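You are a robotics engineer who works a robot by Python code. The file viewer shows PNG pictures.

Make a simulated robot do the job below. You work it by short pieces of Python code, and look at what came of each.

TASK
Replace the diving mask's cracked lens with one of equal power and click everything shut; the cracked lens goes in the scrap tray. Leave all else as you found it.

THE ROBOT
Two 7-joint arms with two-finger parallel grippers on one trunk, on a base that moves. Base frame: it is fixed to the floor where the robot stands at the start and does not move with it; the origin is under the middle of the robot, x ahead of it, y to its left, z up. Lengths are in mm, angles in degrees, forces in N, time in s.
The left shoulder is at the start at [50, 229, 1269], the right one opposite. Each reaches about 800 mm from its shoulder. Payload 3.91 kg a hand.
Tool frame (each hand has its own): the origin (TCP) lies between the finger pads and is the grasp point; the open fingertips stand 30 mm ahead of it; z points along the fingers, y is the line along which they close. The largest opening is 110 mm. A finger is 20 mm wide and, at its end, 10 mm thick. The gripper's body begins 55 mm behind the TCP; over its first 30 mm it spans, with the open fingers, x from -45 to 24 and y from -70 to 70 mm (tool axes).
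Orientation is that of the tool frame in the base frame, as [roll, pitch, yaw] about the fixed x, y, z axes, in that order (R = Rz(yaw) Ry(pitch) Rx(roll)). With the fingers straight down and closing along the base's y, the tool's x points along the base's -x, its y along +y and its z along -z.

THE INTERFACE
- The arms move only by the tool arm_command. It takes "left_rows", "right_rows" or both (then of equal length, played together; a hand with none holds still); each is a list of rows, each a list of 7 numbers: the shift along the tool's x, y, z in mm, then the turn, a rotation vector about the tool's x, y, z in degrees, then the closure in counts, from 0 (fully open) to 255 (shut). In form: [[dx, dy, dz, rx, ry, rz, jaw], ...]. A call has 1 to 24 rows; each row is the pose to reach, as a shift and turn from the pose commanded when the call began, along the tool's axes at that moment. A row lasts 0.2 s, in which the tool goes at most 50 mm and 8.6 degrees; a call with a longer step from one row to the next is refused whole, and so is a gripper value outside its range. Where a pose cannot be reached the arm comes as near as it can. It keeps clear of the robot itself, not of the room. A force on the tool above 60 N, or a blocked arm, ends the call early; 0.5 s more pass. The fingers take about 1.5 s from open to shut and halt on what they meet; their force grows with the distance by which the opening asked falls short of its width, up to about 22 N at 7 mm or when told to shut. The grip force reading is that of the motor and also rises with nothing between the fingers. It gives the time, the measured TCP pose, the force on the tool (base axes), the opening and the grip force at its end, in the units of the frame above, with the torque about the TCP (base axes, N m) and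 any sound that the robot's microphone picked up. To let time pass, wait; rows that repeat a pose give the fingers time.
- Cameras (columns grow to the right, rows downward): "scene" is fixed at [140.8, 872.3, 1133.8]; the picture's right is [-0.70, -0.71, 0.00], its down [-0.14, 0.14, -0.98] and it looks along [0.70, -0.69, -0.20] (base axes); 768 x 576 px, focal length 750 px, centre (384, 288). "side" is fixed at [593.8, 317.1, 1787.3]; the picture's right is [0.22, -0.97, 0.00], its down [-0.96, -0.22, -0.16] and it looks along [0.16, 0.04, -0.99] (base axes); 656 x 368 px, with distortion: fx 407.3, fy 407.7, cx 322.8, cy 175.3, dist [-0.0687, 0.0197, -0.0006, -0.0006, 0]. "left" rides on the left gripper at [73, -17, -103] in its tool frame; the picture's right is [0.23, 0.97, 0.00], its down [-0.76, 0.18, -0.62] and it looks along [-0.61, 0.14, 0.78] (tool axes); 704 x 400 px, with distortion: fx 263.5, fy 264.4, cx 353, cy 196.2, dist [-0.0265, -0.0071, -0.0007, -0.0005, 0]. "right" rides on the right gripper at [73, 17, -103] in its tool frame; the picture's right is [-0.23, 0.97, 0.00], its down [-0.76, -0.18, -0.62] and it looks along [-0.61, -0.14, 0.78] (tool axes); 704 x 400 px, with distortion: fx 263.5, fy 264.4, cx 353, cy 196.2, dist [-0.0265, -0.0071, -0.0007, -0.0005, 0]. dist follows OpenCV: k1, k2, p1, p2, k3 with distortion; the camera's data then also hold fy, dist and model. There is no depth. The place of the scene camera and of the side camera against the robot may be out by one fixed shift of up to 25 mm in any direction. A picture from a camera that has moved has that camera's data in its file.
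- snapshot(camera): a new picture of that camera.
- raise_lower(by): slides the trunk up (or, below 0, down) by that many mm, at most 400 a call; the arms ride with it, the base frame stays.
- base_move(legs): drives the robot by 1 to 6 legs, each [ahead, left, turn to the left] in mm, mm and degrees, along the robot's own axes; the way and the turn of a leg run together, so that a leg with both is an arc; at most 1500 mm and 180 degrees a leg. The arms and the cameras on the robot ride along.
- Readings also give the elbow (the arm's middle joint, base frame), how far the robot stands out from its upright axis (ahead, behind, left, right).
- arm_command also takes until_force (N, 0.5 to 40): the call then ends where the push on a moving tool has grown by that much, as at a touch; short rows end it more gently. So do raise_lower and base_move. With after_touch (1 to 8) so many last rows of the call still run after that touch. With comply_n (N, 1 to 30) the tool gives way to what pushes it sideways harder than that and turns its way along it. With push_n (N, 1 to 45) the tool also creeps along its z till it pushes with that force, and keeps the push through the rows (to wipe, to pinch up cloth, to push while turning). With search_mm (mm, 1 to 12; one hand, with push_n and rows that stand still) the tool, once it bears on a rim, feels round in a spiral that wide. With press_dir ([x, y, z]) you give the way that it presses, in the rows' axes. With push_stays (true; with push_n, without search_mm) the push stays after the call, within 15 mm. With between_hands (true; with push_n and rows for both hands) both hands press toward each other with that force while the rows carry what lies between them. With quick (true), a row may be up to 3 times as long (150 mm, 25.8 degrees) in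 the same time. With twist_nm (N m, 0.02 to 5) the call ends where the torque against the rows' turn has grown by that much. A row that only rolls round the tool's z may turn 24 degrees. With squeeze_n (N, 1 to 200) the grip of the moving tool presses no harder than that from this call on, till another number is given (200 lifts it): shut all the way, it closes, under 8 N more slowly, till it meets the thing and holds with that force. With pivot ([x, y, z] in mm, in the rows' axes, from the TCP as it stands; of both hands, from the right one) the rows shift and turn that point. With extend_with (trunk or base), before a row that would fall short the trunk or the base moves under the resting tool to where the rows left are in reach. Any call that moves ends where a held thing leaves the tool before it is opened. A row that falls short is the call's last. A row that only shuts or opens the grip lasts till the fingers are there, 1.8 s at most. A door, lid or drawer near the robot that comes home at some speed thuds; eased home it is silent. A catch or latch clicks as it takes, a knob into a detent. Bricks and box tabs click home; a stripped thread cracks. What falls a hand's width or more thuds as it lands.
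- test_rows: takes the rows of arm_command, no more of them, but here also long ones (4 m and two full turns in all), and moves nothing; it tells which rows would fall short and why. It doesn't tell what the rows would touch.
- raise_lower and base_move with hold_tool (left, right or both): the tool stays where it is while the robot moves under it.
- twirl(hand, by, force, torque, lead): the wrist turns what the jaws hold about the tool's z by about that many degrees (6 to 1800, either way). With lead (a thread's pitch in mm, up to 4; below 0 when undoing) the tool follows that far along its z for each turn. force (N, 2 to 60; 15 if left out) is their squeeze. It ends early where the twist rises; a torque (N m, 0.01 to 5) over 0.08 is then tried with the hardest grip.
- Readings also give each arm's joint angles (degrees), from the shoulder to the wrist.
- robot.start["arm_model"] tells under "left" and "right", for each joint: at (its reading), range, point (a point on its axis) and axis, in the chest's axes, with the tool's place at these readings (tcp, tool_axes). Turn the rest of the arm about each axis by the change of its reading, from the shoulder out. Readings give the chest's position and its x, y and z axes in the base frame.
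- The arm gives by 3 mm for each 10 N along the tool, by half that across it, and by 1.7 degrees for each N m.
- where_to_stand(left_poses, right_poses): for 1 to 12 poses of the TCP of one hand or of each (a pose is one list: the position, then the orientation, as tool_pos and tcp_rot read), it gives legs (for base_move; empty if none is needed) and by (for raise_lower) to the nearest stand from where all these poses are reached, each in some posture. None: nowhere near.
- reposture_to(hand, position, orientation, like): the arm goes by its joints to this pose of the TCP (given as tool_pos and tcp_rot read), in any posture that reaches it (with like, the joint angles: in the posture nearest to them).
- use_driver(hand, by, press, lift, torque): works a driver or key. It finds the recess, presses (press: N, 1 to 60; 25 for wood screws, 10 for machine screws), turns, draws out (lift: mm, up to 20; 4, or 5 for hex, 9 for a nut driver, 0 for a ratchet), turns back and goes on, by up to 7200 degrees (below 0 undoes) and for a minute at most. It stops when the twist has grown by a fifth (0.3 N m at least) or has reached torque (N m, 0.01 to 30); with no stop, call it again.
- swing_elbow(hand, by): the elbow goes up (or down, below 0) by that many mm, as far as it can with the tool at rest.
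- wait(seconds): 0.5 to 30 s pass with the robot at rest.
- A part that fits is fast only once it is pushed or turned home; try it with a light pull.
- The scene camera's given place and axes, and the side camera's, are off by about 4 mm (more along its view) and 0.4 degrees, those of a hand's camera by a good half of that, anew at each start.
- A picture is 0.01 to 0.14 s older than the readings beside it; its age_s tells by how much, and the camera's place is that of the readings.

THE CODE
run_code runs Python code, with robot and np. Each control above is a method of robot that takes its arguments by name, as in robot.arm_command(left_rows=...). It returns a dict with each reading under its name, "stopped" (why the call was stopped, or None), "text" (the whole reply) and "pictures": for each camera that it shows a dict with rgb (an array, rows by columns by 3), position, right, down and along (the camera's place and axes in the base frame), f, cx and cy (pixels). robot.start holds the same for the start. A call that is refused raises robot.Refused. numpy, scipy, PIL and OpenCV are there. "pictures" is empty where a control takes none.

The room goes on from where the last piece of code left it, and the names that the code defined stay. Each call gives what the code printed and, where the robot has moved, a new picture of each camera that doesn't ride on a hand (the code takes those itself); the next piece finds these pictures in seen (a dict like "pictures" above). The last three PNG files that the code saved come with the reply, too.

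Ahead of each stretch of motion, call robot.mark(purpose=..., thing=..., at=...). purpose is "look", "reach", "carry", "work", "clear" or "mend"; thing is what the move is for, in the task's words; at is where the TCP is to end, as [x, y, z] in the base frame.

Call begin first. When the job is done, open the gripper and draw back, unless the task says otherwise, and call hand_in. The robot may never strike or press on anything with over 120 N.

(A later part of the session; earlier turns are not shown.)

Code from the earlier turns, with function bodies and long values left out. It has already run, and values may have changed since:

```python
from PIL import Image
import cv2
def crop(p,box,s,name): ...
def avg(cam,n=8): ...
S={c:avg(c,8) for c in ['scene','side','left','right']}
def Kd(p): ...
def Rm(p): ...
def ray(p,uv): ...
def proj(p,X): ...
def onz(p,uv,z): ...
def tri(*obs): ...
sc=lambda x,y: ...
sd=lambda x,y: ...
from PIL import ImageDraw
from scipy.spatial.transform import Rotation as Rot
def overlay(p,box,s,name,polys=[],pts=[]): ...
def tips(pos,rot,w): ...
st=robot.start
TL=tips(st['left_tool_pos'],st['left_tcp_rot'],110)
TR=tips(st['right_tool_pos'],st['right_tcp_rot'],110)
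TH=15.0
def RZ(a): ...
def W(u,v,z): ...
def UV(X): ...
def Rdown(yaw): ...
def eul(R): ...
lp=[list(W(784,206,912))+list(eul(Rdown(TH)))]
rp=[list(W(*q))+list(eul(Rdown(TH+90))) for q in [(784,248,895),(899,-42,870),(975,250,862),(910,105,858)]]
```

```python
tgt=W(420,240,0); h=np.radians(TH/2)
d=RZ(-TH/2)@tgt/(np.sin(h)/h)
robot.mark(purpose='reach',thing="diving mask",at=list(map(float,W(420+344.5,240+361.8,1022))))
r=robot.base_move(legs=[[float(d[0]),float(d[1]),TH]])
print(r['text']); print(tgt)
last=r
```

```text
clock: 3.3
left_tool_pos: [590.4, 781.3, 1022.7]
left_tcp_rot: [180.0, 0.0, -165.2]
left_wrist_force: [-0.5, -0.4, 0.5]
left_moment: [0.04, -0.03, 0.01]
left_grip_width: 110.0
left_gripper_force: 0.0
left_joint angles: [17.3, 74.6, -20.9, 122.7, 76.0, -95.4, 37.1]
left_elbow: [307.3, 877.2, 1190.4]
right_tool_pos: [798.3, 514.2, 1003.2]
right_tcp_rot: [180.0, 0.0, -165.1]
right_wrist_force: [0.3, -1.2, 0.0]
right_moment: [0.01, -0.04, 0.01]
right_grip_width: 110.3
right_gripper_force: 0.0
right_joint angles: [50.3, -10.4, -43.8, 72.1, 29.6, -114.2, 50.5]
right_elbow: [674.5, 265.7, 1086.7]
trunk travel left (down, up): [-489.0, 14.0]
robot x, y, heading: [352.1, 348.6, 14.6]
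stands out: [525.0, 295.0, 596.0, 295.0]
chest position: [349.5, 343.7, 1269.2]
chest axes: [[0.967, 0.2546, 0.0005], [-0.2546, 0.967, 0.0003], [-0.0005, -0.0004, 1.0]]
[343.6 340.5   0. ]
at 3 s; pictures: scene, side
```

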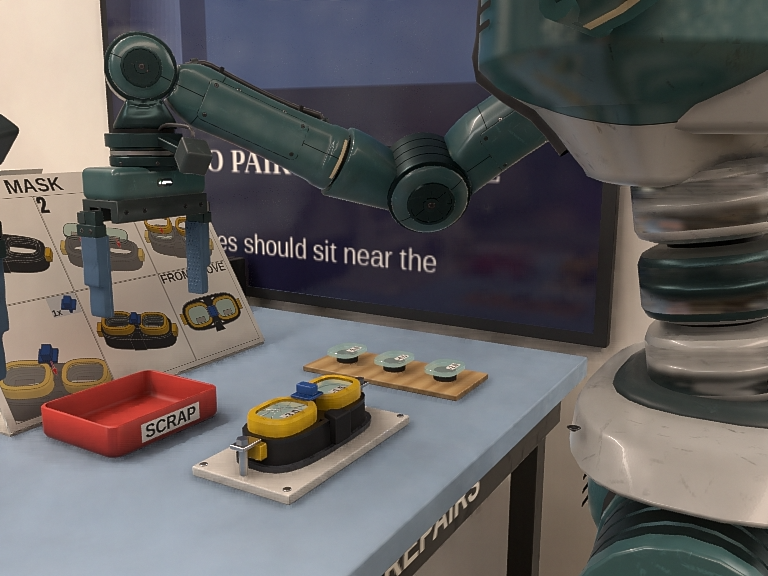

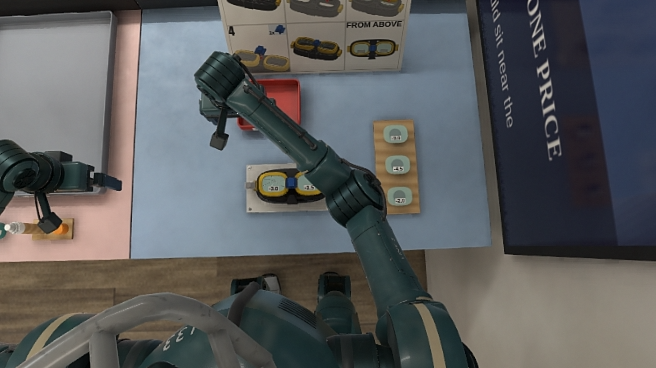

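```python
from scipy.spatial.transform import Slerp
LOG=[]
def meas(r,h): return np.array(r[h+'_tool_pos'],float),Rot.from_euler('xyz',r[h+'_tcp_rot'],degrees=True).as_matrix()
CMD={h:list(meas(last,h)) for h in ('left','right')}
for h in CMD: CMD[h][1]=Rdown(14.8)
JAW={'left':0.,'right':0.}
def cnt(w): return float(np.clip(255*(1-w/110.),0,255))
def curve(pts,rad=40):
    pts=[np.array(p,float) for p in pts]; out=[pts[0]]
    for i in range(1,len(pts)-1):
        a,b,c=pts[i-1:i+2]; la,lc=np.linalg.norm(a-b),np.linalg.norm(c-b)
        p0=b+(a-b)/la*min(rad,la/2); p2=b+(c-b)/lc*min(rad,lc/2)
        out+=[(1-t)**2*p0+2*t*(1-t)*b+t*t*p2 for t in np.linspace(0,1,15)]
    out.append(pts[-1]); out=np.array(out)
    s=np.r_[0,np.cumsum(np.linalg.norm(np.diff(out,axis=0),axis=1)+1e-9)]; return out,s
def ease(n):
    w=np.array([min(1,(i+.7)/2.7,(n-i-.3)/2.7) for i in range(n)]); return np.cumsum(w)/w.sum()
def nrows(h,pts,R=None,step=40,rad=40):
    p0,R0=CMD[h]; R=R0 if R is None else R
    _,s=curve([p0]+list(pts),rad); a=np.degrees(Rot.from_matrix(R0.T@R).magnitude())
    for n in range(1,25):
        m=np.diff(np.r_[0,ease(n)]).max()
        if m*s[-1]<=step and m*a<=8.2: return n
    return 24
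def mkrows(h,pts,R=None,jaw=None,n=None,step=40,rad=40,jspan=(0,1)):
    p0,R0=CMD[h]; R=R0 if R is None else R; jaw=JAW[h] if jaw is None else jaw
    n=n or nrows(h,pts,R,step,rad); c,s=curve([p0]+list(pts),rad)
    rv=Rot.from_matrix(R0.T@R).as_rotvec(degrees=True); rows=[]
    for t in ease(n):
        p=np.array([np.interp(t*s[-1],s,c[:,k]) for k in range(3)])
        j=jaw if t>=jspan[0] else JAW[h]
        rows.append([float(x) for x in list(R0.T@(p-p0))+list(rv*t)+[j]])
    return rows
def brief(r,hs=('left','right')):
    for h in hs:
        p,R=meas(r,h)
        print(h,'meas',UV(p),'cmd',UV(CMD[h][0]),'rot',r[h+'_tcp_rot'],'F',UV(r[h+'_wrist_force']),'M',r[h+'_moment'],'w',r[h+'_grip_width'],'gf',r[h+'_gripper_force'])
    ex=[l for l in r['text'].split('\n') if not l.startswith(('left_','right_','clock','robot x','stands','chest axes'))]
    print('  ',r['stopped'],ex)
def send(left=None,right=None,**kw):
    global last
    a={}
    if left is not None:a['left_rows']=left
    if right is not None:a['right_rows']=right
    r=robot.arm_command(**a,**kw); last=r
    for h,rows in (('left',left),('right',right)):
        if rows is None: continue
        p0,R0=CMD[h]; e=rows[-1]
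        CMD[h]=[p0+R0@np.array(e[:3]),R0@Rot.from_rotvec(e[3:6],degrees=True).as_matrix()]; JAW[h]=e[6]
    LOG.append((r,{h:[CMD[h][0].copy(),CMD[h][1].copy()] for h in CMD}))
    brief(r,[h for h,x in (('left',left),('right',right)) if x is not None]); return r
SH={0:(S,robot.start,None)}
def shots(k,cams=('scene','side','left','right'),n=4):
    d={c:avg(c,n) for c in cams}; SH[k]=(d,last,{h:[CMD[h][0].copy(),CMD[h][1].copy()] for h in CMD}); return d
S1=shots(1)
crop(S1['right'],(0,0,704,400),2,'a.png');crop(S1['left'],(0,0,704,400),2,'b.png')
RL=Rdown(TH);RR=Rdown(TH+90)
lpts=[W(784,240,1010),W(784,206,965)]; rpts=[W(830,-20,985)]
n=max(nrows('left',lpts,RL),nrows('right',rpts,RR)); print(n)
lr=mkrows('left',lpts,RL,cnt(40),n); rr=mkrows('right',rpts,RR,cnt(80),n)
print(robot.test_rows(left_rows=lr,right_rows=rr)['text'])
```

```text
14
every row is in reach
at 3 s; pictures: scene, side, a.png, b.png
```

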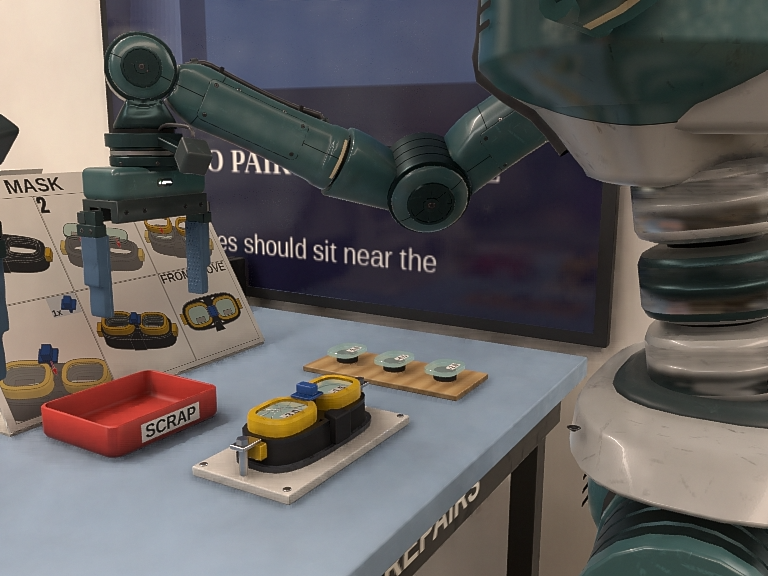

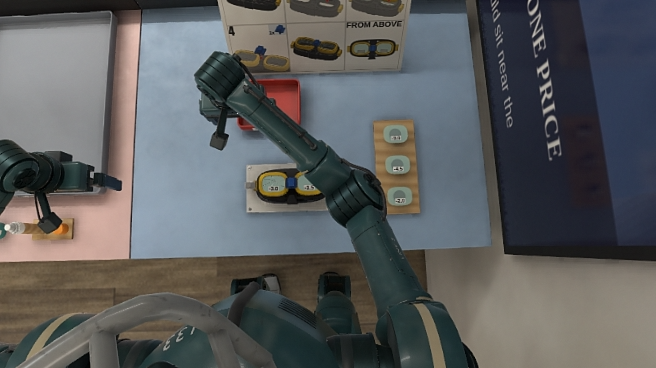

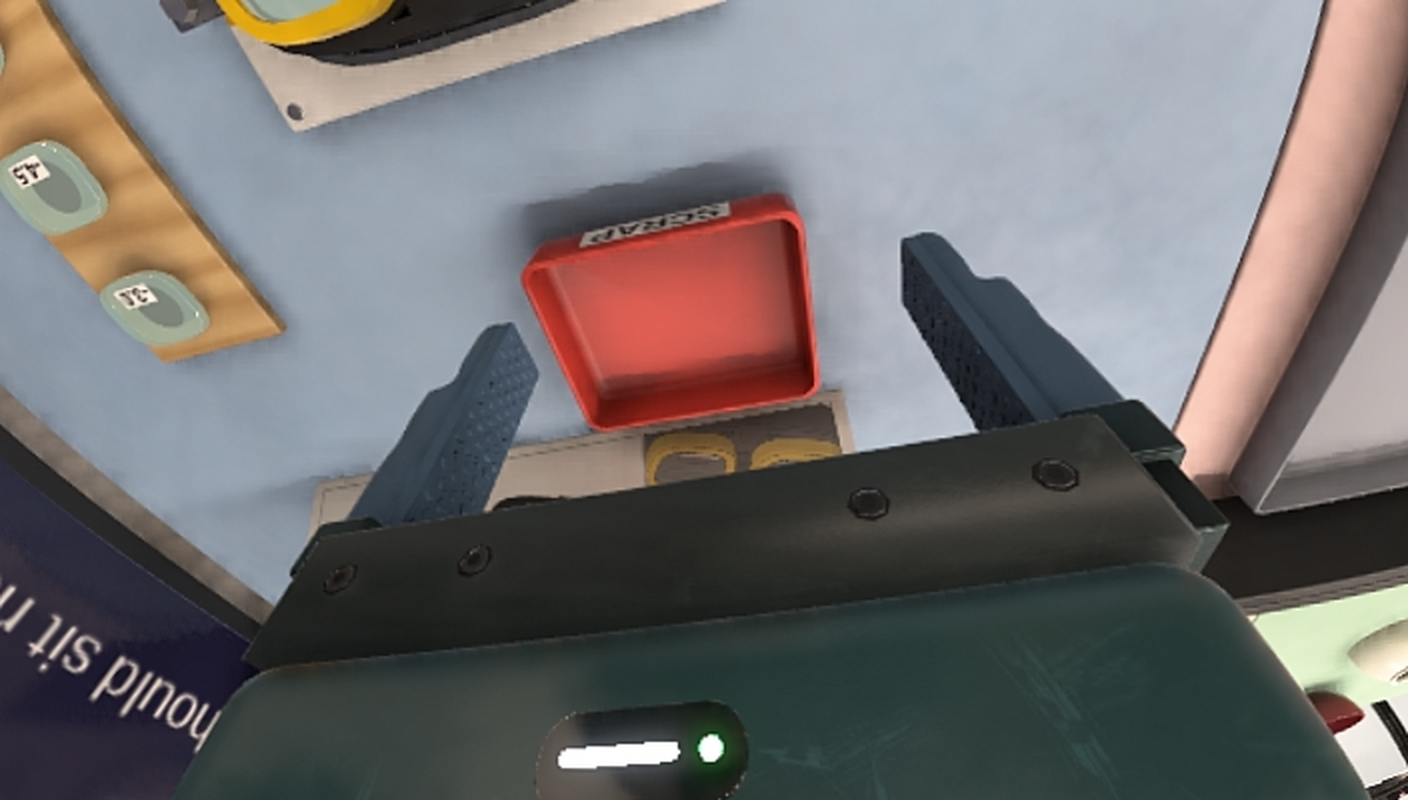

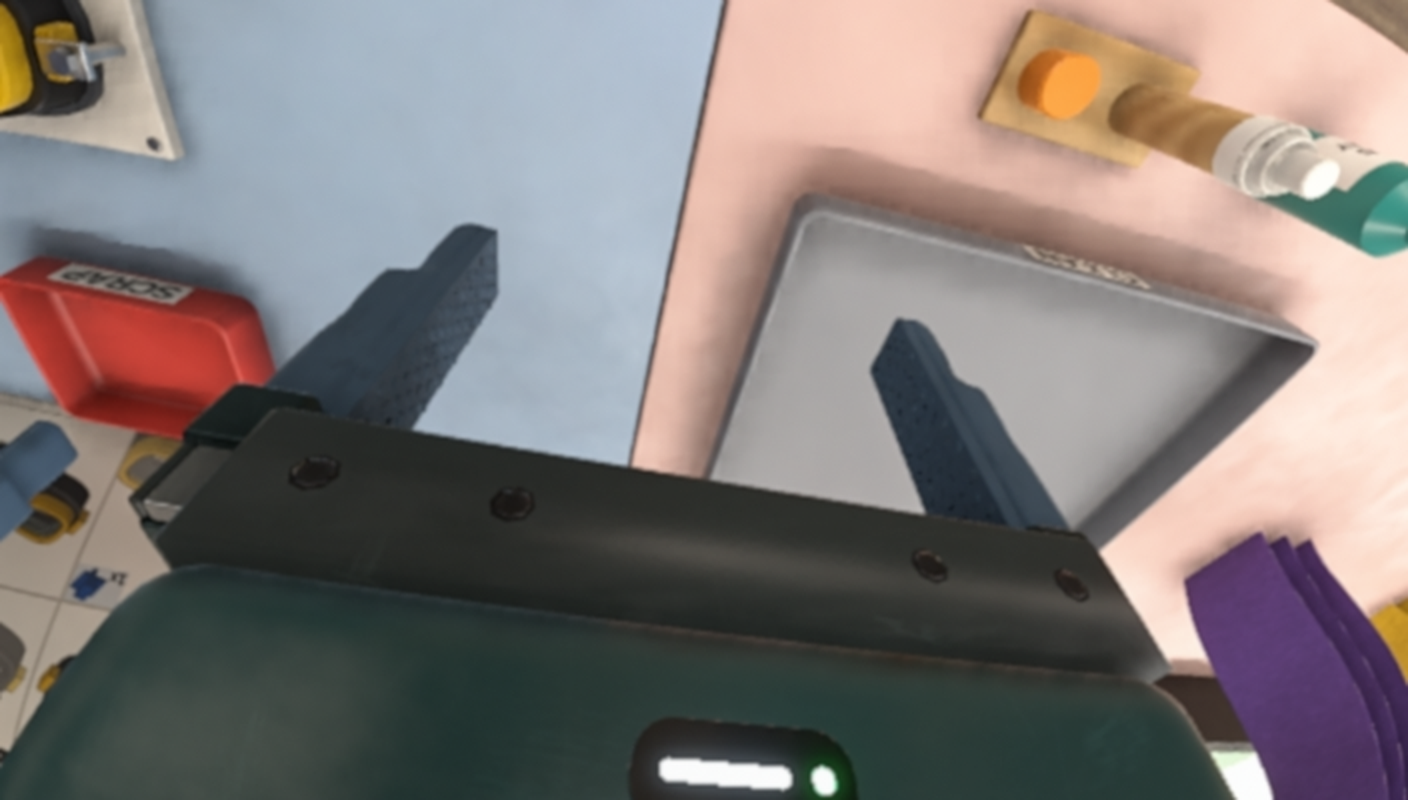

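```python
lpts=[W(784,225,1012),W(784,206,965)]; rpts=[W(880,30,1000)]
n=max(nrows('left',lpts,RL),nrows('right',rpts,RR))
lr=mkrows('left',lpts,RL,cnt(40),n); rr=mkrows('right',rpts,RR,cnt(80),n)
t=robot.test_rows(left_rows=lr,right_rows=rr)['text'];print(t)
if 'every row' in t:
    robot.mark(purpose='reach',thing="blue clip of the diving mask",at=list(map(float,lpts[-1])))
    r=send(lr,rr); print(r['text'])
    S2=shots(2)
    crop(S2['right'],(0,0,704,400),2,'a.png');crop(S2['left'],(0,0,704,400),2,'b.png')
```

```text
every row is in reach
left meas [785.1 206.2 963.8] cmd [784. 206. 965.] rot [180.0, 0.1, -165.2] F [ 0.1 -0.1  0.4] M [0.0, -0.03, 0.03] w 39.7 gf 0.1
right meas [881.   29.1 998.6] cmd [ 880.   30. 1000.] rot [-179.9, 0.2, -74.9] F [0.9 0.1 0.4] M [0.01, -0.02, 0.02] w 79.8 gf 0.2
   None ["left joints allow a turn about the tool's z of: [260.0, -100.0]", "right joints allow a turn about the tool's z of: [220.0, -130.0]", 'trunk travel left (down, up): [-489.0, 14.0]', 'chest position: [350.2, 343.9, 1268.4]']
clock: 6.5
left_tool_pos: [705.0, 402.4, 963.8]
left_tcp_rot: [180.0, 0.1, -165.2]
left_wrist_force: [0.1, -0.1, 0.4]
left_moment: [0.0, -0.03, 0.03]
left_grip_width: 39.7
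left_gripper_force: 0.1
left_joint angles: [64.1, 10.3, -84.4, 100.5, 64.9, -95.1, 87.8]
left_elbow: [600.8, 683.6, 1136.1]
right_tool_pos: [843.5, 256.1, 998.6]
right_tcp_rot: [-179.9, 0.2, -74.9]
right_wrist_force: [0.9, 0.3, 0.4]
right_moment: [0.01, -0.02, 0.02]
right_grip_width: 79.8
right_gripper_force: 0.2
right_joint angles: [61.8, 45.3, -67.6, 102.7, 71.4, -95.4, -37.7]
right_elbow: [710.9, -15.5, 1167.8]
left joints allow a turn about the tool's z of: [260.0, -100.0]
right joints allow a turn about the tool's z of: [220.0, -130.0]
trunk travel left (down, up): [-489.0, 14.0]
robot x, y, heading: [352.3, 348.9, 14.7]
stands out: [510.0, 295.0, 313.0, 507.0]
chest position: [350.2, 343.9, 1268.4]
chest axes: [[0.967, 0.2547, 0.0], [-0.2547, 0.967, 0.0], [0.0, 0.0, 1.0]]
at 6 s; pictures: scene, side, a.png, b.png
```

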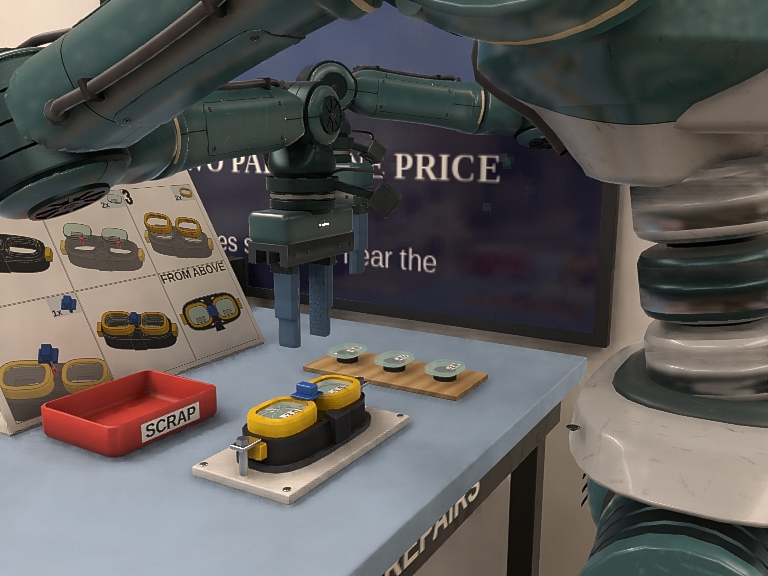

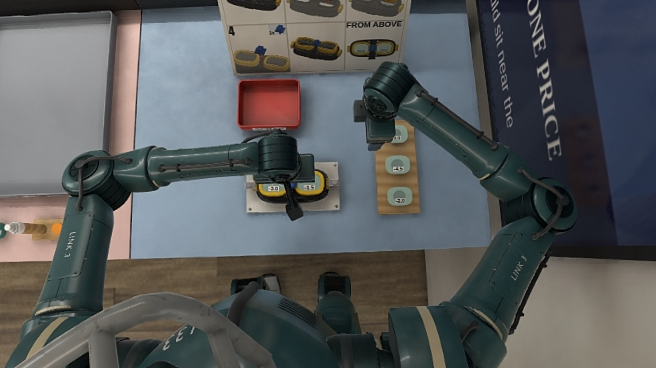

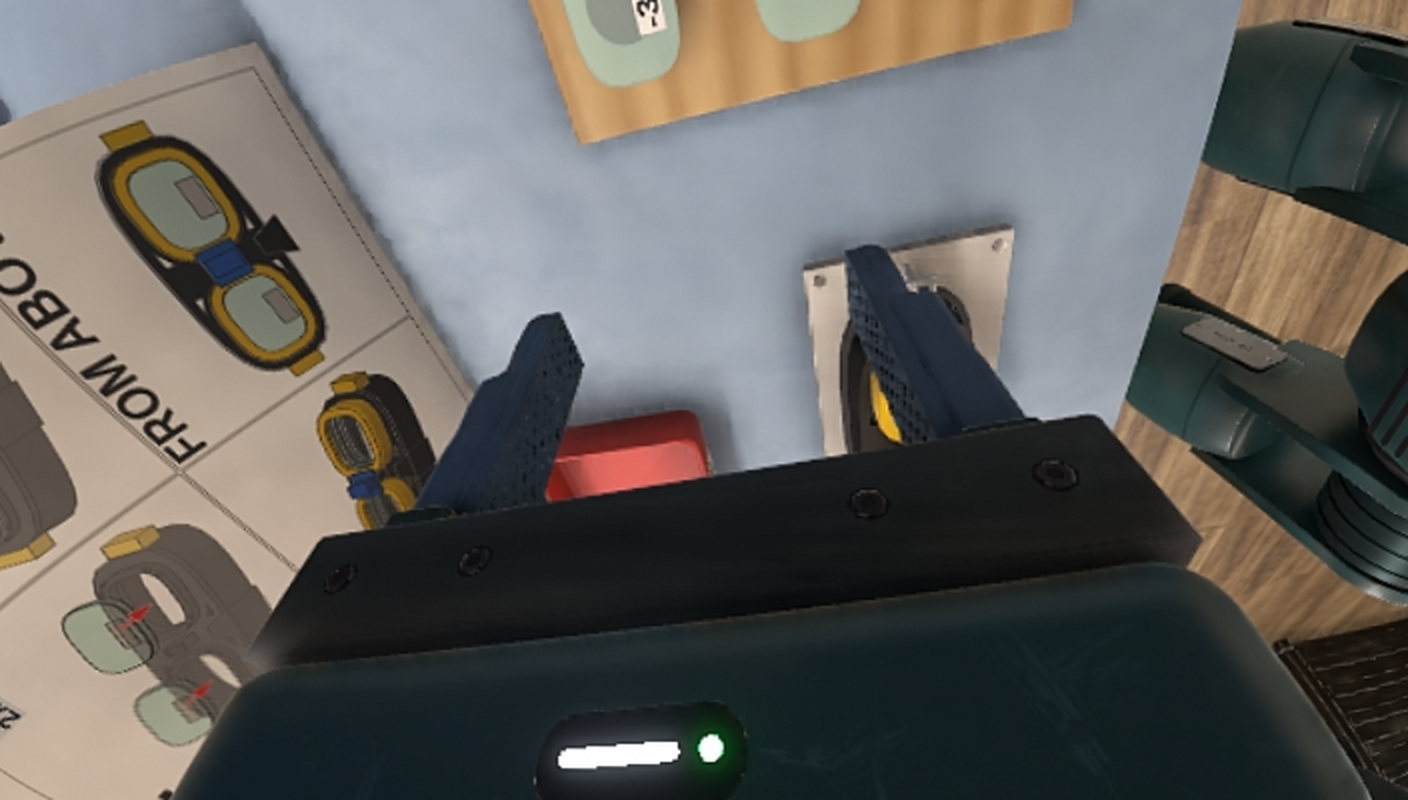

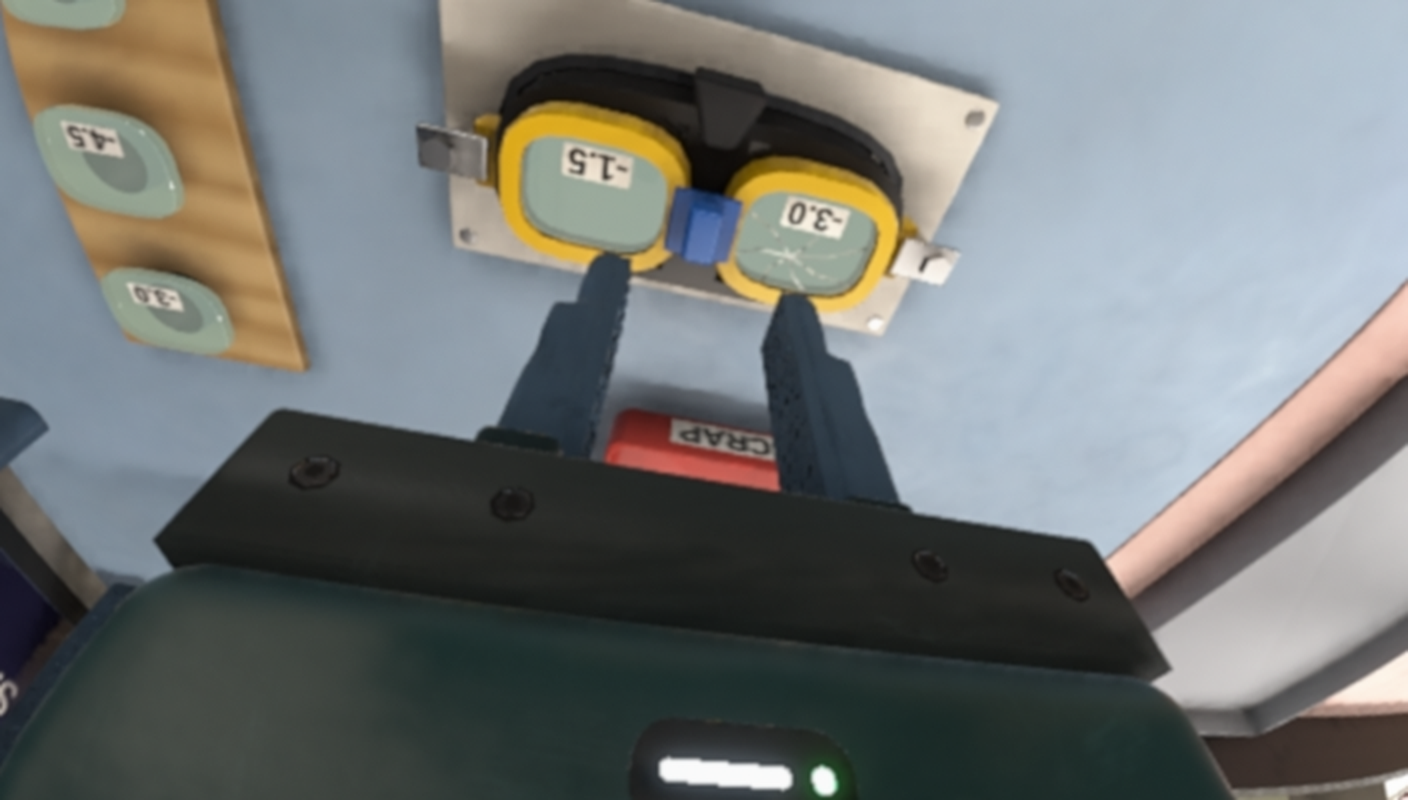

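```python
def sheet(items,name,half=10,s=12,cols=5):
    n=len(items); w=2*half*s; im=Image.new('RGB',(cols*(w+6),((n+cols-1)//cols)*(w+6)))
    for i,(lab,p,uv) in enumerate(items):
        M=np.array([[1/s,0,uv[0]-half+.5/s],[0,1/s,uv[1]-half+.5/s]])
        t=Image.fromarray(cv2.warpAffine(p['rgb'],M,(w,w),flags=cv2.INTER_CUBIC|cv2.WARP_INVERSE_MAP)); d=ImageDraw.Draw(t)
        c=w/2; d.line((c-6,c,c+6,c),fill='red'); d.line((c,c-6,c,c+6),fill='red'); d.text((2,2),f'{i} {lab}',fill='red')
        im.paste(t,((i%cols)*(w+6),(i//cols)*(w+6)))
    im.save(name)
h2=lambda x,y:(x/2-.5,y/2-.5)
OBS=[]
def ob(k,c,n,uv): OBS.append([k,c,n,np.array(uv,float)])
for n,a in [('sFL',(95,537)),('sNL',(428,637)),('sNR',(881,343)),('bFL',(494,146)),('bNL',(1108,266)),('bNR',(1232,175))]: ob(0,'scene',n,sc(*a)[1])
for n,a in [('sFL',(180,410)),('sNL',(181,656)),('sNR',(699,638)),('sFR',(690,391)),('bFL',(919,126)),('bNL',(949,682)),('bNR',(1203,677)),('bFR',(1160,118))]: ob(0,'side',n,sd(*a)[1])
for n,a in [('sFR',(294,111)),('bFL',(281,329)),('bFR',(166,362))]: ob(1,'right',n,h2(*a))
ob(1,'left','sFL',h2(153,144))
for n,a in [('sFR',(820,281)),('sNR',(998,245)),('bFL',(581,143)),('bNL',(1072,27))]: ob(2,'right',n,h2(*a))
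for n,a in [('sFR',(467,235)),('sFL',(875,323)),('sNL',(975,118)),('bFL',(303,371)),('bFR',(127,338)),('crack',(790,256))]: ob(2,'left',n,h2(*a))
ob(0,'scene','crack',(220+468/8-.5,365+360/8-.5)); ob(0,'side','crack',(245+374/12-.5,155+315/12-.5))
sheet([(f'{k}{c} {n}',SH[k][0][c],uv) for k,c,n,uv in OBS],'a.png',half=8,s=12,cols=7)
r=SH[2][1]
overlay(S2['scene'],(260,300,350,410),10,'b.png',tips(r['left_tool_pos'],r['left_tcp_rot'],39.8))
overlay(S2['left'],(270,70,460,200),7,'c.png',tips(r['left_tool_pos'],r['left_tcp_rot'],39.8))
```

```text
at 6 s; pictures: a.png, b.png, c.png
```

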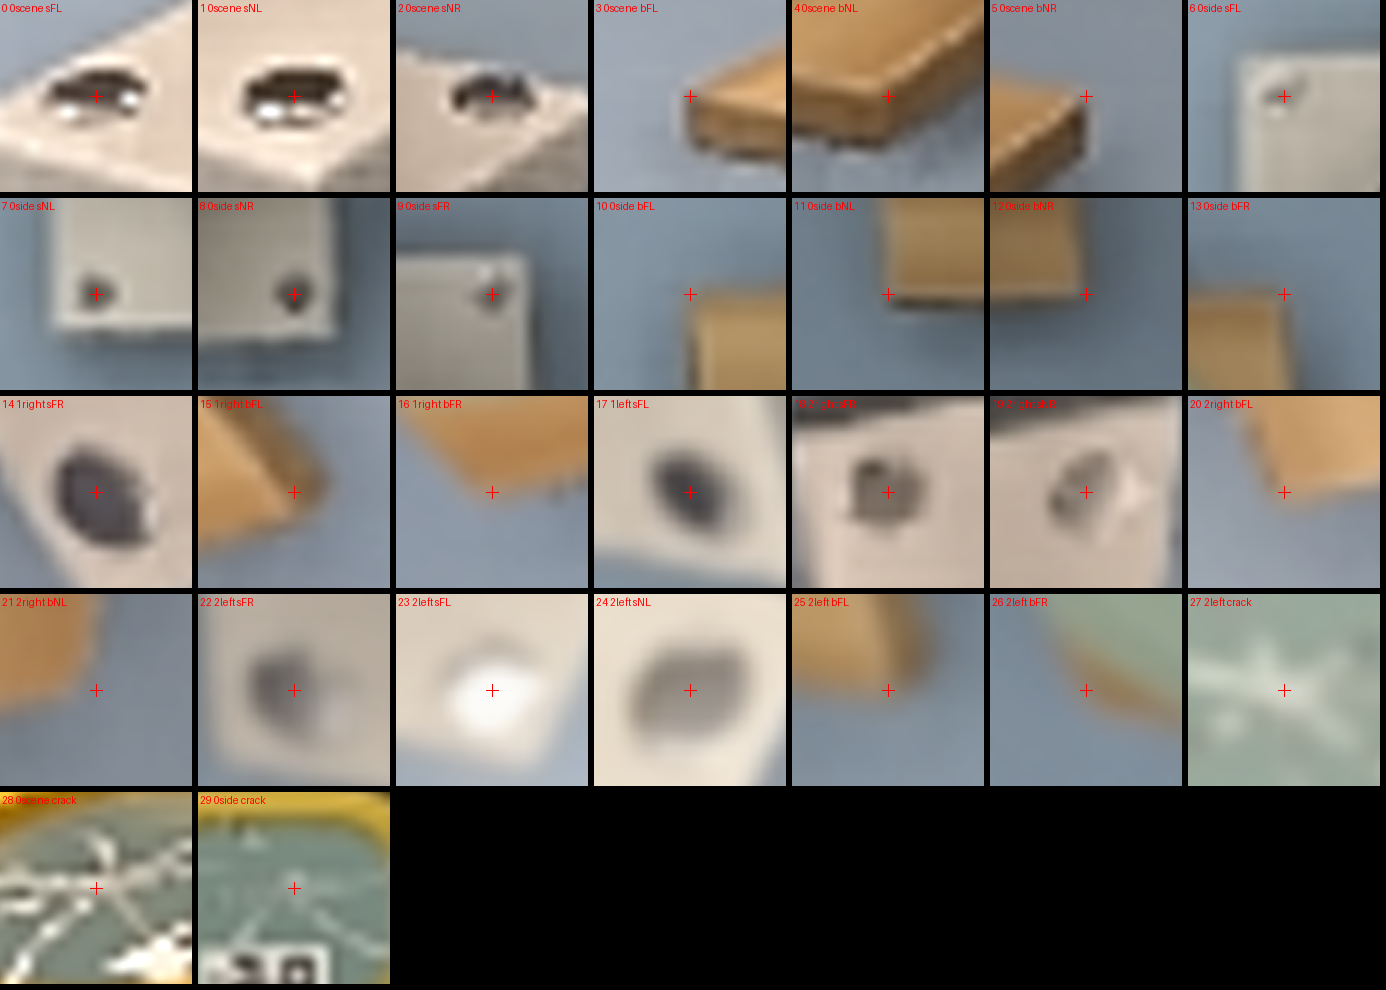

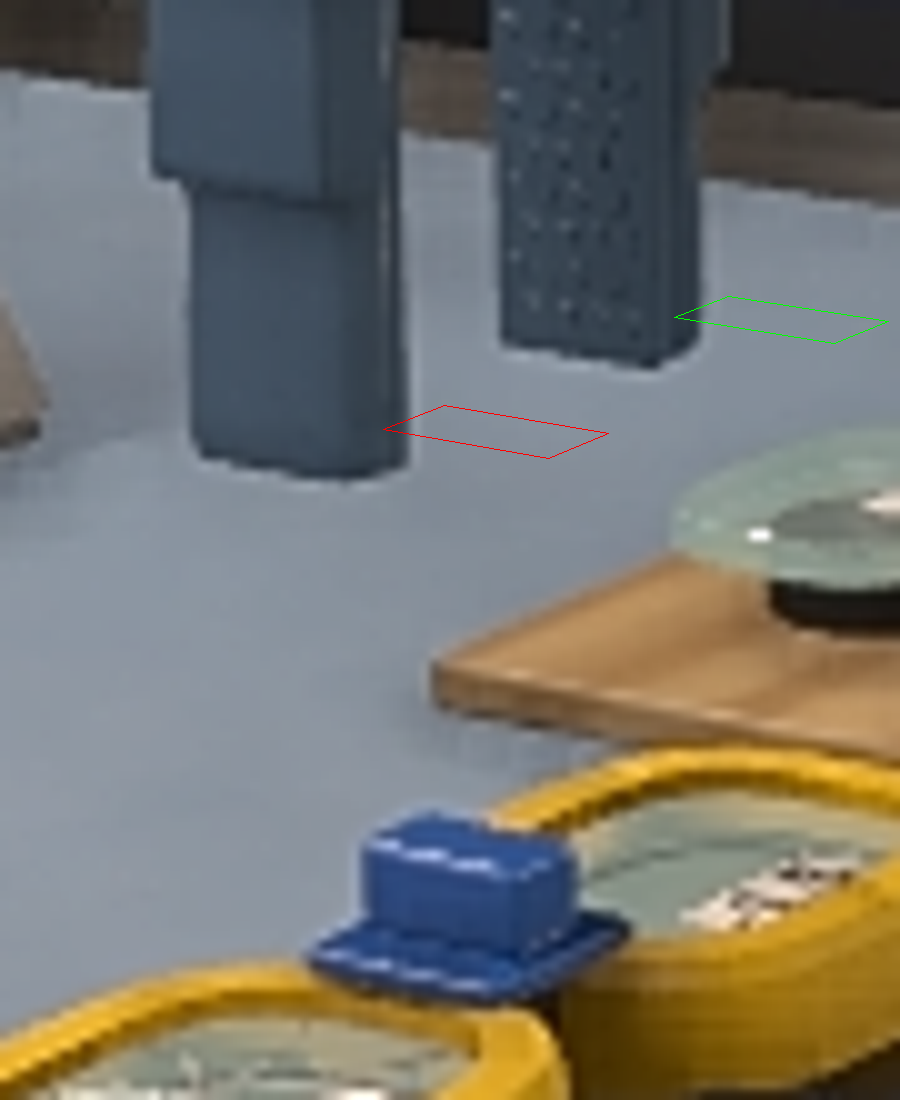

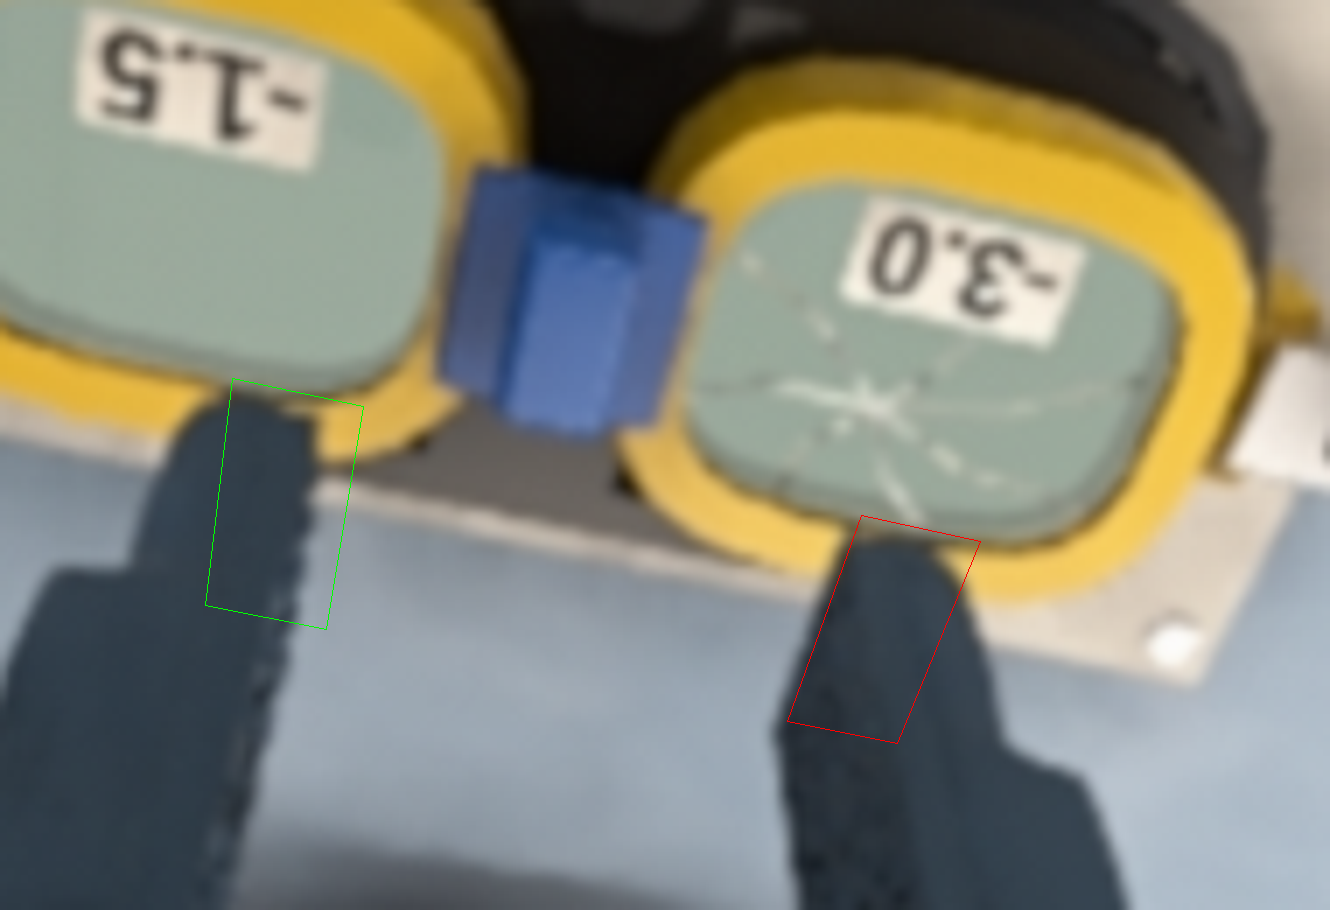

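```python
def adj(i,dx,dy,s=12): OBS[i][3]=OBS[i][3]+np.array([dx,dy])/s
for i,dx,dy in [(1,0,-1),(2,0,1),(4,0,-5),(5,0,2),(7,3,0),(11,0,2),(12,-3,2),(13,-3,-3),(14,8,6),(15,3,22),(16,-12,3),(17,3,2),(19,5,0),(20,0,8),(21,-10,2),(22,3,3),(25,8,10),(26,0,8),(28,8,-5),(29,3,-4)]: adj(i,dx,dy)
N0=len(OBS)
def fo(k,c,h,sx,sy,uv): ob(k,c,('f',h,sx,sy),uv)
q=lambda x,y,x0,y0,s:(x0+x/s-.5,y0+y/s-.5)
for sx,sy,a in [(1,1,(848,535)),(-1,1,(776,732)),(1,-1,(320,420))]: fo(2,'left','left',sx,sy,q(*a,270,70,7))
for sx,sy,a in [(1,1,(897,319)),(-1,1,(871,370)),(1,-1,(497,231)),(-1,-1,(498,292))]: fo(1,'left','left',sx,sy,h2(*a))
for sx,sy,a in [(1,1,(901,239)),(-1,1,(903,302)),(1,-1,(513,323)),(-1,-1,(538,374))]: fo(1,'right','right',sx,sy,h2(*a))
for sx,sy,a in [(1,1,(845,250)),(-1,1,(849,312)),(1,-1,(559,312)),(-1,-1,(583,365))]: fo(2,'right','right',sx,sy,h2(*a))
for sx,sy,a in [(-1,-1,(503,347)),(1,-1,(655,370)),(1,1,(410,464))]: fo(2,'scene','left',sx,sy,q(*a,260,300,10))
for sx,sy,a in [(-1,-1,(661,672)),(1,-1,(822,703)),(1,1,(398,895))]: fo(0,'scene','left',sx,sy,q(*a,590,220,6))
for sx,sy,a in [(-1,-1,(188,291)),(1,-1,(201,293)),(1,1,(114,316))]: fo(1,'scene','right',sx,sy,a)
sheet([(f'{k}{c} {n[1:]}',SH[k][0][c],uv) for k,c,n,uv in OBS[N0:]],'a.png',half=8,s=12,cols=7)
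```

```text
at 6 s; pictures: a.png
```

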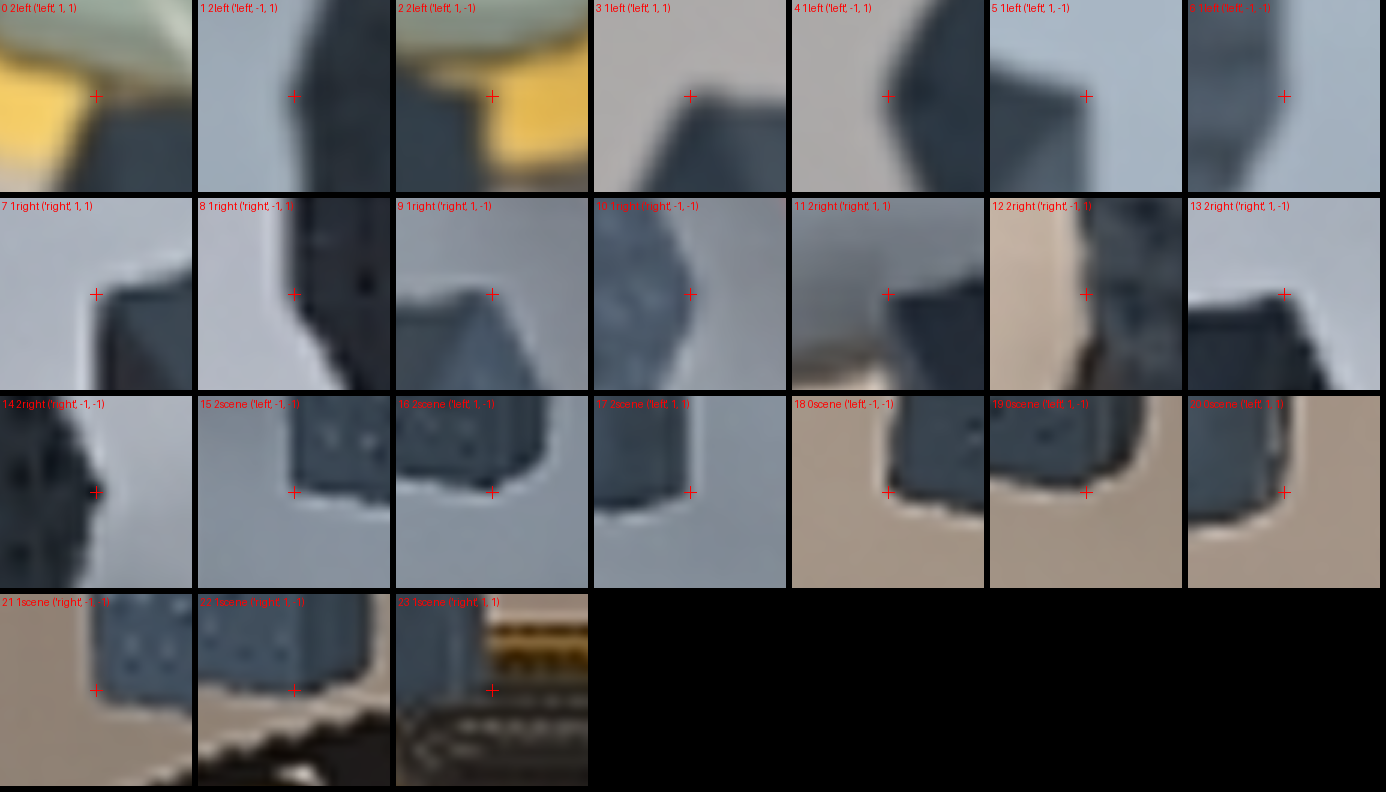

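```python
from scipy.optimize import least_squares
for i,dx,dy in [(0,-2,8),(2,-6,0),(3,0,-3),(9,3,-5),(12,-2,10),(13,6,0),(14,5,0),(21,0,6),(22,3,5),(23,-3,6)]: adj(N0+i,dx,dy)
MOUNT={}
for h in ('left','right'):
    ps=[];Rs=[]
    for k in (0,1,2):
        p,R=meas(SH[k][1],h); c=SH[k][0][h]; ps.append(R.T@(c['position']-p)); Rs.append(R.T@Rm(c).T)
    print(h,np.array(ps)); MOUNT[h]=(np.mean(ps,0),Rot.from_matrix(Rs).mean().as_matrix())
def rv(x): return Rot.from_rotvec(x,degrees=True).as_matrix()
PAR={}
def tool(k,h,P=None):
    P=PAR if P is None else P
    p,R=meas(SH[k][1],h); d=P.get(('pose',k,h),np.zeros(6)); return p+d[:3],rv(d[3:])@R
def camat(p0,h,p,R,P=None):
    P=PAR if P is None else P; d=P[h]; c=dict(p0); c['position']=p+R@(MOUNT[h][0]+d[:3]); Rc=R@rv(d[3:])@MOUNT[h][1]
    c['right'],c['down'],c['along']=Rc.T; return c
def cam(k,c,P=None):
    P=PAR if P is None else P; p=dict(SH[k][0][c]); d=P[c]
    if c in MOUNT: return camat(p,c,*tool(k,c,P),P)
    p['position']=p['position']+d[:3]+P['shift']; Rc=rv(d[3:])@Rm(p).T
    p['right'],p['down'],p['along']=Rc.T; return p
def BA(verbose=True):
    global PAR
    P0={c:np.zeros(6) for c in ('scene','side','left','right')}; P0['shift']=np.zeros(3); P0['fing']=np.zeros(3)
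    sig={'scene':[4,4,4,.4,.4,.4],'side':[4,4,6,.4,.4,.4],'left':[2,2,2,.25,.25,.25],'right':[2,2,2,.25,.25,.25],'shift':[15]*3,'fing':[.5,1,.5]}
    for k,c,n,uv in OBS:
        for h in ([c] if c in MOUNT else [])+([n[1]] if isinstance(n,tuple) else []):
            P0[('pose',k,h)]=np.zeros(6); sig[('pose',k,h)]=[.6,.6,.6,.08,.08,.08]
        if not isinstance(n,tuple): P0.setdefault(n,onz(SH[k][0][c],uv,840))
    for n in P0:
        if n in PAR:P0[n]=PAR[n]
    keys=list(P0); idx=np.cumsum([0]+[len(P0[k]) for k in keys])
    un=lambda x:{k:x[idx[i]:idx[i+1]] for i,k in enumerate(keys)}
    def res(x):
        P=un(x);o=[];cc={}
        for k,c,n,uv in OBS:
            if isinstance(n,tuple):
                p,R=tool(k,n[1],P); w=SH[k][1][n[1]+'_grip_width']; f=P['fing']
                X=p+R@np.array([n[2]*(10+f[0]),n[3]*(w/2+f[1]),30+f[2]])
            else: X=P[n]
            if (k,c) not in cc: cc[k,c]=cam(k,c,P)
            o.append((proj(cc[k,c],X)[0]-uv)/.5)
        o+=[P[k]/np.array(s) for k,s in sig.items()]
        o.append(np.array([P[a][2]-P['sFL'][2] for a in('sNL','sNR','sFR')]+[P[a][2]-P['bFL'][2] for a in('bNL','bNR','bFR')])/.2)
        return np.concatenate(o)
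    s=least_squares(res,np.concatenate([P0[k] for k in keys]),loss='soft_l1',f_scale=2,x_scale='jac'); PAR=un(s.x)
    sd_=un(np.sqrt(np.diag(np.linalg.inv(s.jac.T@s.jac))))
    e=s.fun[:2*len(OBS)].reshape(-1,2)*.5
    print('rms',e.std(),[(i,OBS[i][:3],e[i]) for i in range(len(OBS)) if np.abs(e[i]).max()>1])
    if verbose:
      with np.printoptions(precision=2):
        for k in keys: print(k,PAR[k] if k in sig else UV(PAR[k]),sd_[k])
BA()
def ortho(p,z,u0,v0,du,dv,s,name=None,grid=10,polys=[]):
    # picture: up = +u, left = +v
    H,Wd=int(2*du*s),int(2*dv*s)
    uu=u0+du-(np.arange(H)+.5)/s; vv=v0+dv-(np.arange(Wd)+.5)/s
    U,V=np.meshgrid(uu,vv,indexing='ij'); X=np.stack([U,V,np.full_like(U,z)],-1).reshape(-1,3)@RZ(TH).T
    m=fproj(p,X).reshape(H,Wd,2).astype(np.float32)
    a=cv2.remap(p['rgb'],m[...,0],m[...,1],cv2.INTER_CUBIC)
    im=Image.fromarray(a); d=ImageDraw.Draw(im,'RGBA')
    if grid:
        for u in range(int(np.ceil((u0-du)/grid)*grid),int(u0+du)+1,grid): y=(u0+du-u)*s; d.line((0,y,Wd,y),fill=(255,0,0,70)); d.text((2,y),str(u),fill='red')
        for v in range(int(np.ceil((v0-dv)/grid)*grid),int(v0+dv)+1,grid): x=(v0+dv-v)*s; d.line((x,0,x,H),fill=(255,0,0,70)); d.text((x+2,2),str(v),fill='red')
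    if name: im.save(name)
    return im
def fproj(p,X):
    K,d=Kd(p); Xc=(X-p['position'])@Rm(p).T; x=Xc[:,0]/Xc[:,2];y=Xc[:,1]/Xc[:,2];r2=x*x+y*y;k=1+d[0]*r2+d[1]*r2*r2
    return np.stack([K[0,0]*(x*k+2*d[2]*x*y+d[3]*(r2+2*x*x))+K[0,2],K[1,1]*(y*k+d[2]*(r2+2*y*y)+2*d[3]*x*y)+K[1,2]],-1)
cl,cs=cam(2,'left'),cam(2,'scene')
for n,a,b in [('knob top c',(570,340),(470,842)),('knob NL',(640,262),(512,870)),('knob FL',(606,440),(362,848)),('knob NR',(530,238),(578,838)),('knob FR',(502,420),(432,814)),('fl NL',(709,220),(475,987)),('fl FL',(660,430),(308,955)),('fl NR',(474,172),(630,920))]:
    X,e=tri((cl,q(*a,270,70,7)),(cs,q(*b,260,300,10)));print(n,UV(X),e)
ortho(cl,878,785,206,50,100,7,'a.png');
```

```text
left [[  71.4  -18.  -104.5]
 [  70.5  -18.3 -104.5]
 [  71.3  -16.8 -102.4]]
right [[  72.1   18.8 -100.7]
 [  72.3   17.5 -103.7]
 [  71.1   16.  -104.4]]
rms 0.34801885314787395 [(36, [1, 'left', ('f', 'left', -1, -1)], array([-0.1,  1.6]))]
scene [-0.77 -0.74 -0.21 -0.12  0.27 -0.21] [3.46 3.52 3.41 0.11 0.09 0.11]
side [ 0.42 -0.2   0.9  -0.05 -0.05 -0.15] [3.52 3.56 4.02 0.25 0.25 0.16]
left [ 1.92  3.02  2.23  0.19 -0.26 -0.12] [0.51 0.4  0.75 0.13 0.17 0.1 ]
right [ 2.97  0.63 -1.64 -0.    0.04 -0.07] [0.55 0.36 0.73 0.11 0.17 0.1 ]
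shift [ -4.93 -14.66   2.7 ] [3.55 3.68 3.54]
fing [-0.41  1.12 -0.02] [0.09 0.19 0.48]
sFL [831.54 307.52 829.37] [0.65 0.6  0.72]
sNL [732.39 307.61 829.37] [0.65 0.61 0.73]
sNR [732.45 103.3  829.37] [0.75 0.76 0.74]
bFL [937.97   4.42 826.34] [0.68 0.65 0.9 ]
bNL [709.16   5.29 826.36] [0.79 0.75 0.9 ]
bNR [709.4  -94.28 826.36] [1.17 1.38 0.92]
sFR [831.03 103.23 829.36] [0.55 0.61 0.74]
bFR [937.87 -94.65 826.32] [1.01 1.   0.92]
('pose', 1, 'right') [ 0.27  0.2   0.04 -0.03 -0.01  0.01] [0.52 0.49 0.47 0.08 0.08 0.07]
('pose', 1, 'left') [ 0.04 -0.01  0.03 -0.   -0.    0.  ] [0.55 0.56 0.57 0.08 0.08 0.08]
('pose', 2, 'right') [-0.22  0.25  0.36  0.01  0.02  0.  ] [0.52 0.54 0.57 0.08 0.08 0.08]
('pose', 2, 'left') [ 0.06 -0.34 -0.39  0.01 -0.02 -0.02] [0.44 0.44 0.44 0.07 0.08 0.07]
crack [790.82 242.18 870.41] [0.63 0.57 0.85]
('pose', 0, 'left') [-0.14 -0.08 -0.05  0.03  0.    0.01] [0.57 0.59 0.54 0.08 0.08 0.08]
knob top c [784.  205.8 887.3] [0.1, 0.1]
knob NL [774.9 210.8 887.3] [0.4, 0.4]
knob FL [793.5 211.7 886.8] [0.2, 0.2]
knob NR [774.8 199.8 887.6] [0.2, 0.2]
knob FR [793.3 200.6 887.4] [0.5, 0.5]
fl NL [773.4 218.1 877.3] [1.2, 1.2]
fl FL [795.5 218.3 877.1] [0.1, 0.1]
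fl NR [773.1 193.4 877.2] [0.1, 0.1]
at 6 s; pictures: a.png
```

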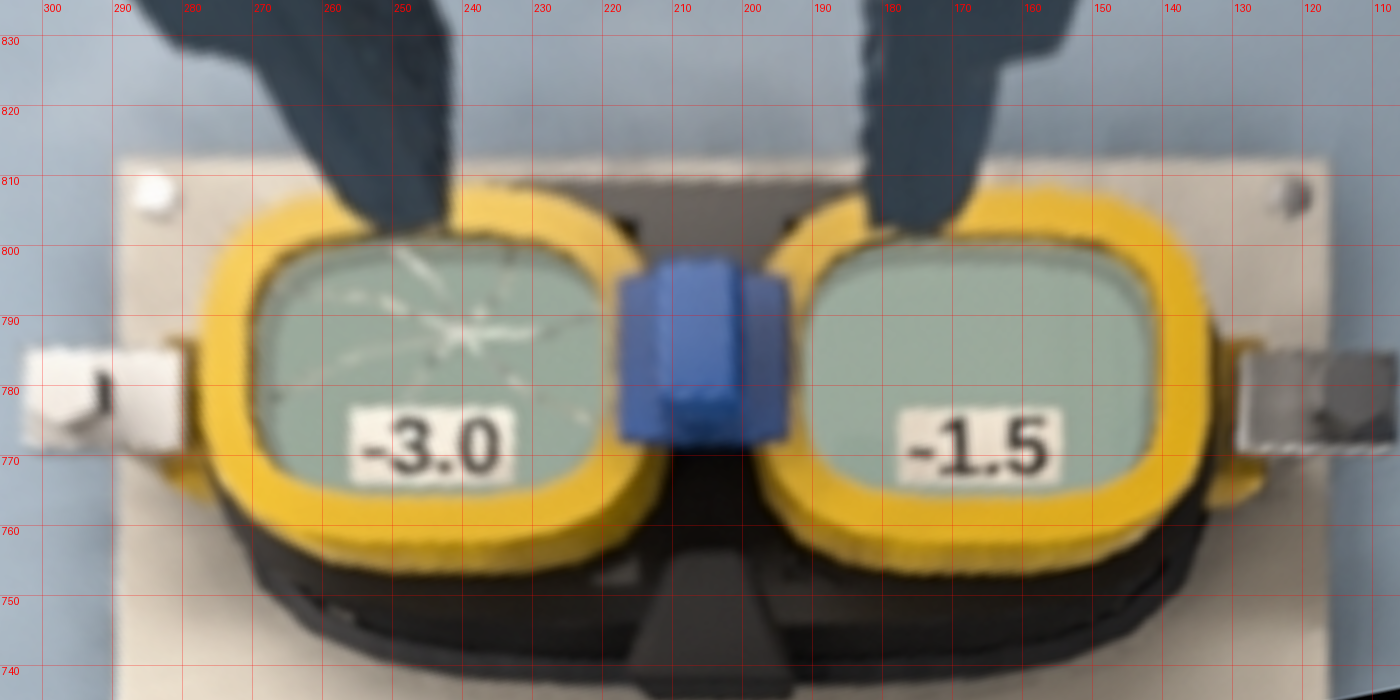

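```python
NOM={'left':np.array([73,-17,-103.]),'right':np.array([73,17,-103.])}
def picpose(p,h):
    R=Rm(p).T@MOUNT[h][1].T; return p['position']-R@NOM[h],R
for h in ('left','right'):
    for k in (0,1,2):
        p,R=picpose(SH[k][0][h],h); print(h,k,'pic',UV(p),eul(R),'read',UV(meas(SH[k][1],h)[0]),'cmd',UV(SH[k][2][h][0]) if k else None)
CLIP=W(783.5,205.7,909.8)
robot.mark(purpose='reach',thing="blue clip of the diving mask",at=list(map(float,CLIP)))
r=send(left=mkrows('left',[CLIP],jaw=cnt(22),n=6))
S3=shots(3,('scene','left'))
p,R=picpose(S3['left'],'left');print(UV(p),eul(R))
crop(S3['scene'],(260,340,360,430),10,'a.png');crop(S3['left'],(270,90,440,220),7,'b.png')
```

```text
left 0 pic [ 427.9  259.  1023.7] [179.9  -0.  180. ] read [ 426.4  260.3 1022.1] cmd None
left 1 pic [ 774.9  600.6 1024.2] [-180.    -0.  -165.2] read [ 772.5  601.9 1022.7] cmd [ 772.5  601.9 1022.7]
left 2 pic [786.8 206.3 963.2] [-179.9    0.1 -165.2] read [785.1 206.2 963.8] cmd [784. 206. 965.]
right 0 pic [ 475.5  -73.5 1002.5] [ 180.    -0.  -179.9] read [ 474.2  -75.2 1004.9] cmd None
right 1 pic [ 904.8  290.3 1003.9] [-180.    -0.  -165.2] read [ 904.2  290.1 1003.2] cmd [ 904.2  290.1 1003.2]
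right 2 pic [ 882.   31. 1000.] [-179.9    0.2  -74.9] read [881.   29.1 998.6] cmd [ 880.   30. 1000.]
left meas [783.8 205.4 909. ] cmd [783.5 205.7 909.8] rot [180.0, 0.1, -165.2] F [-0.6  0.6  0.3] M [0.0, 0.0, 0.02] w 22.0 gf 0.0
   None ["left joints allow a turn about the tool's z of: [260.0, -120.0]", 'trunk travel left (down, up): [-489.0, 14.0]', 'chest position: [350.2, 343.9, 1268.4]']
[784.  206.6 909.1] [-179.9   -0.  -165.2]
at 8 s; pictures: scene, side, a.png, b.png
```

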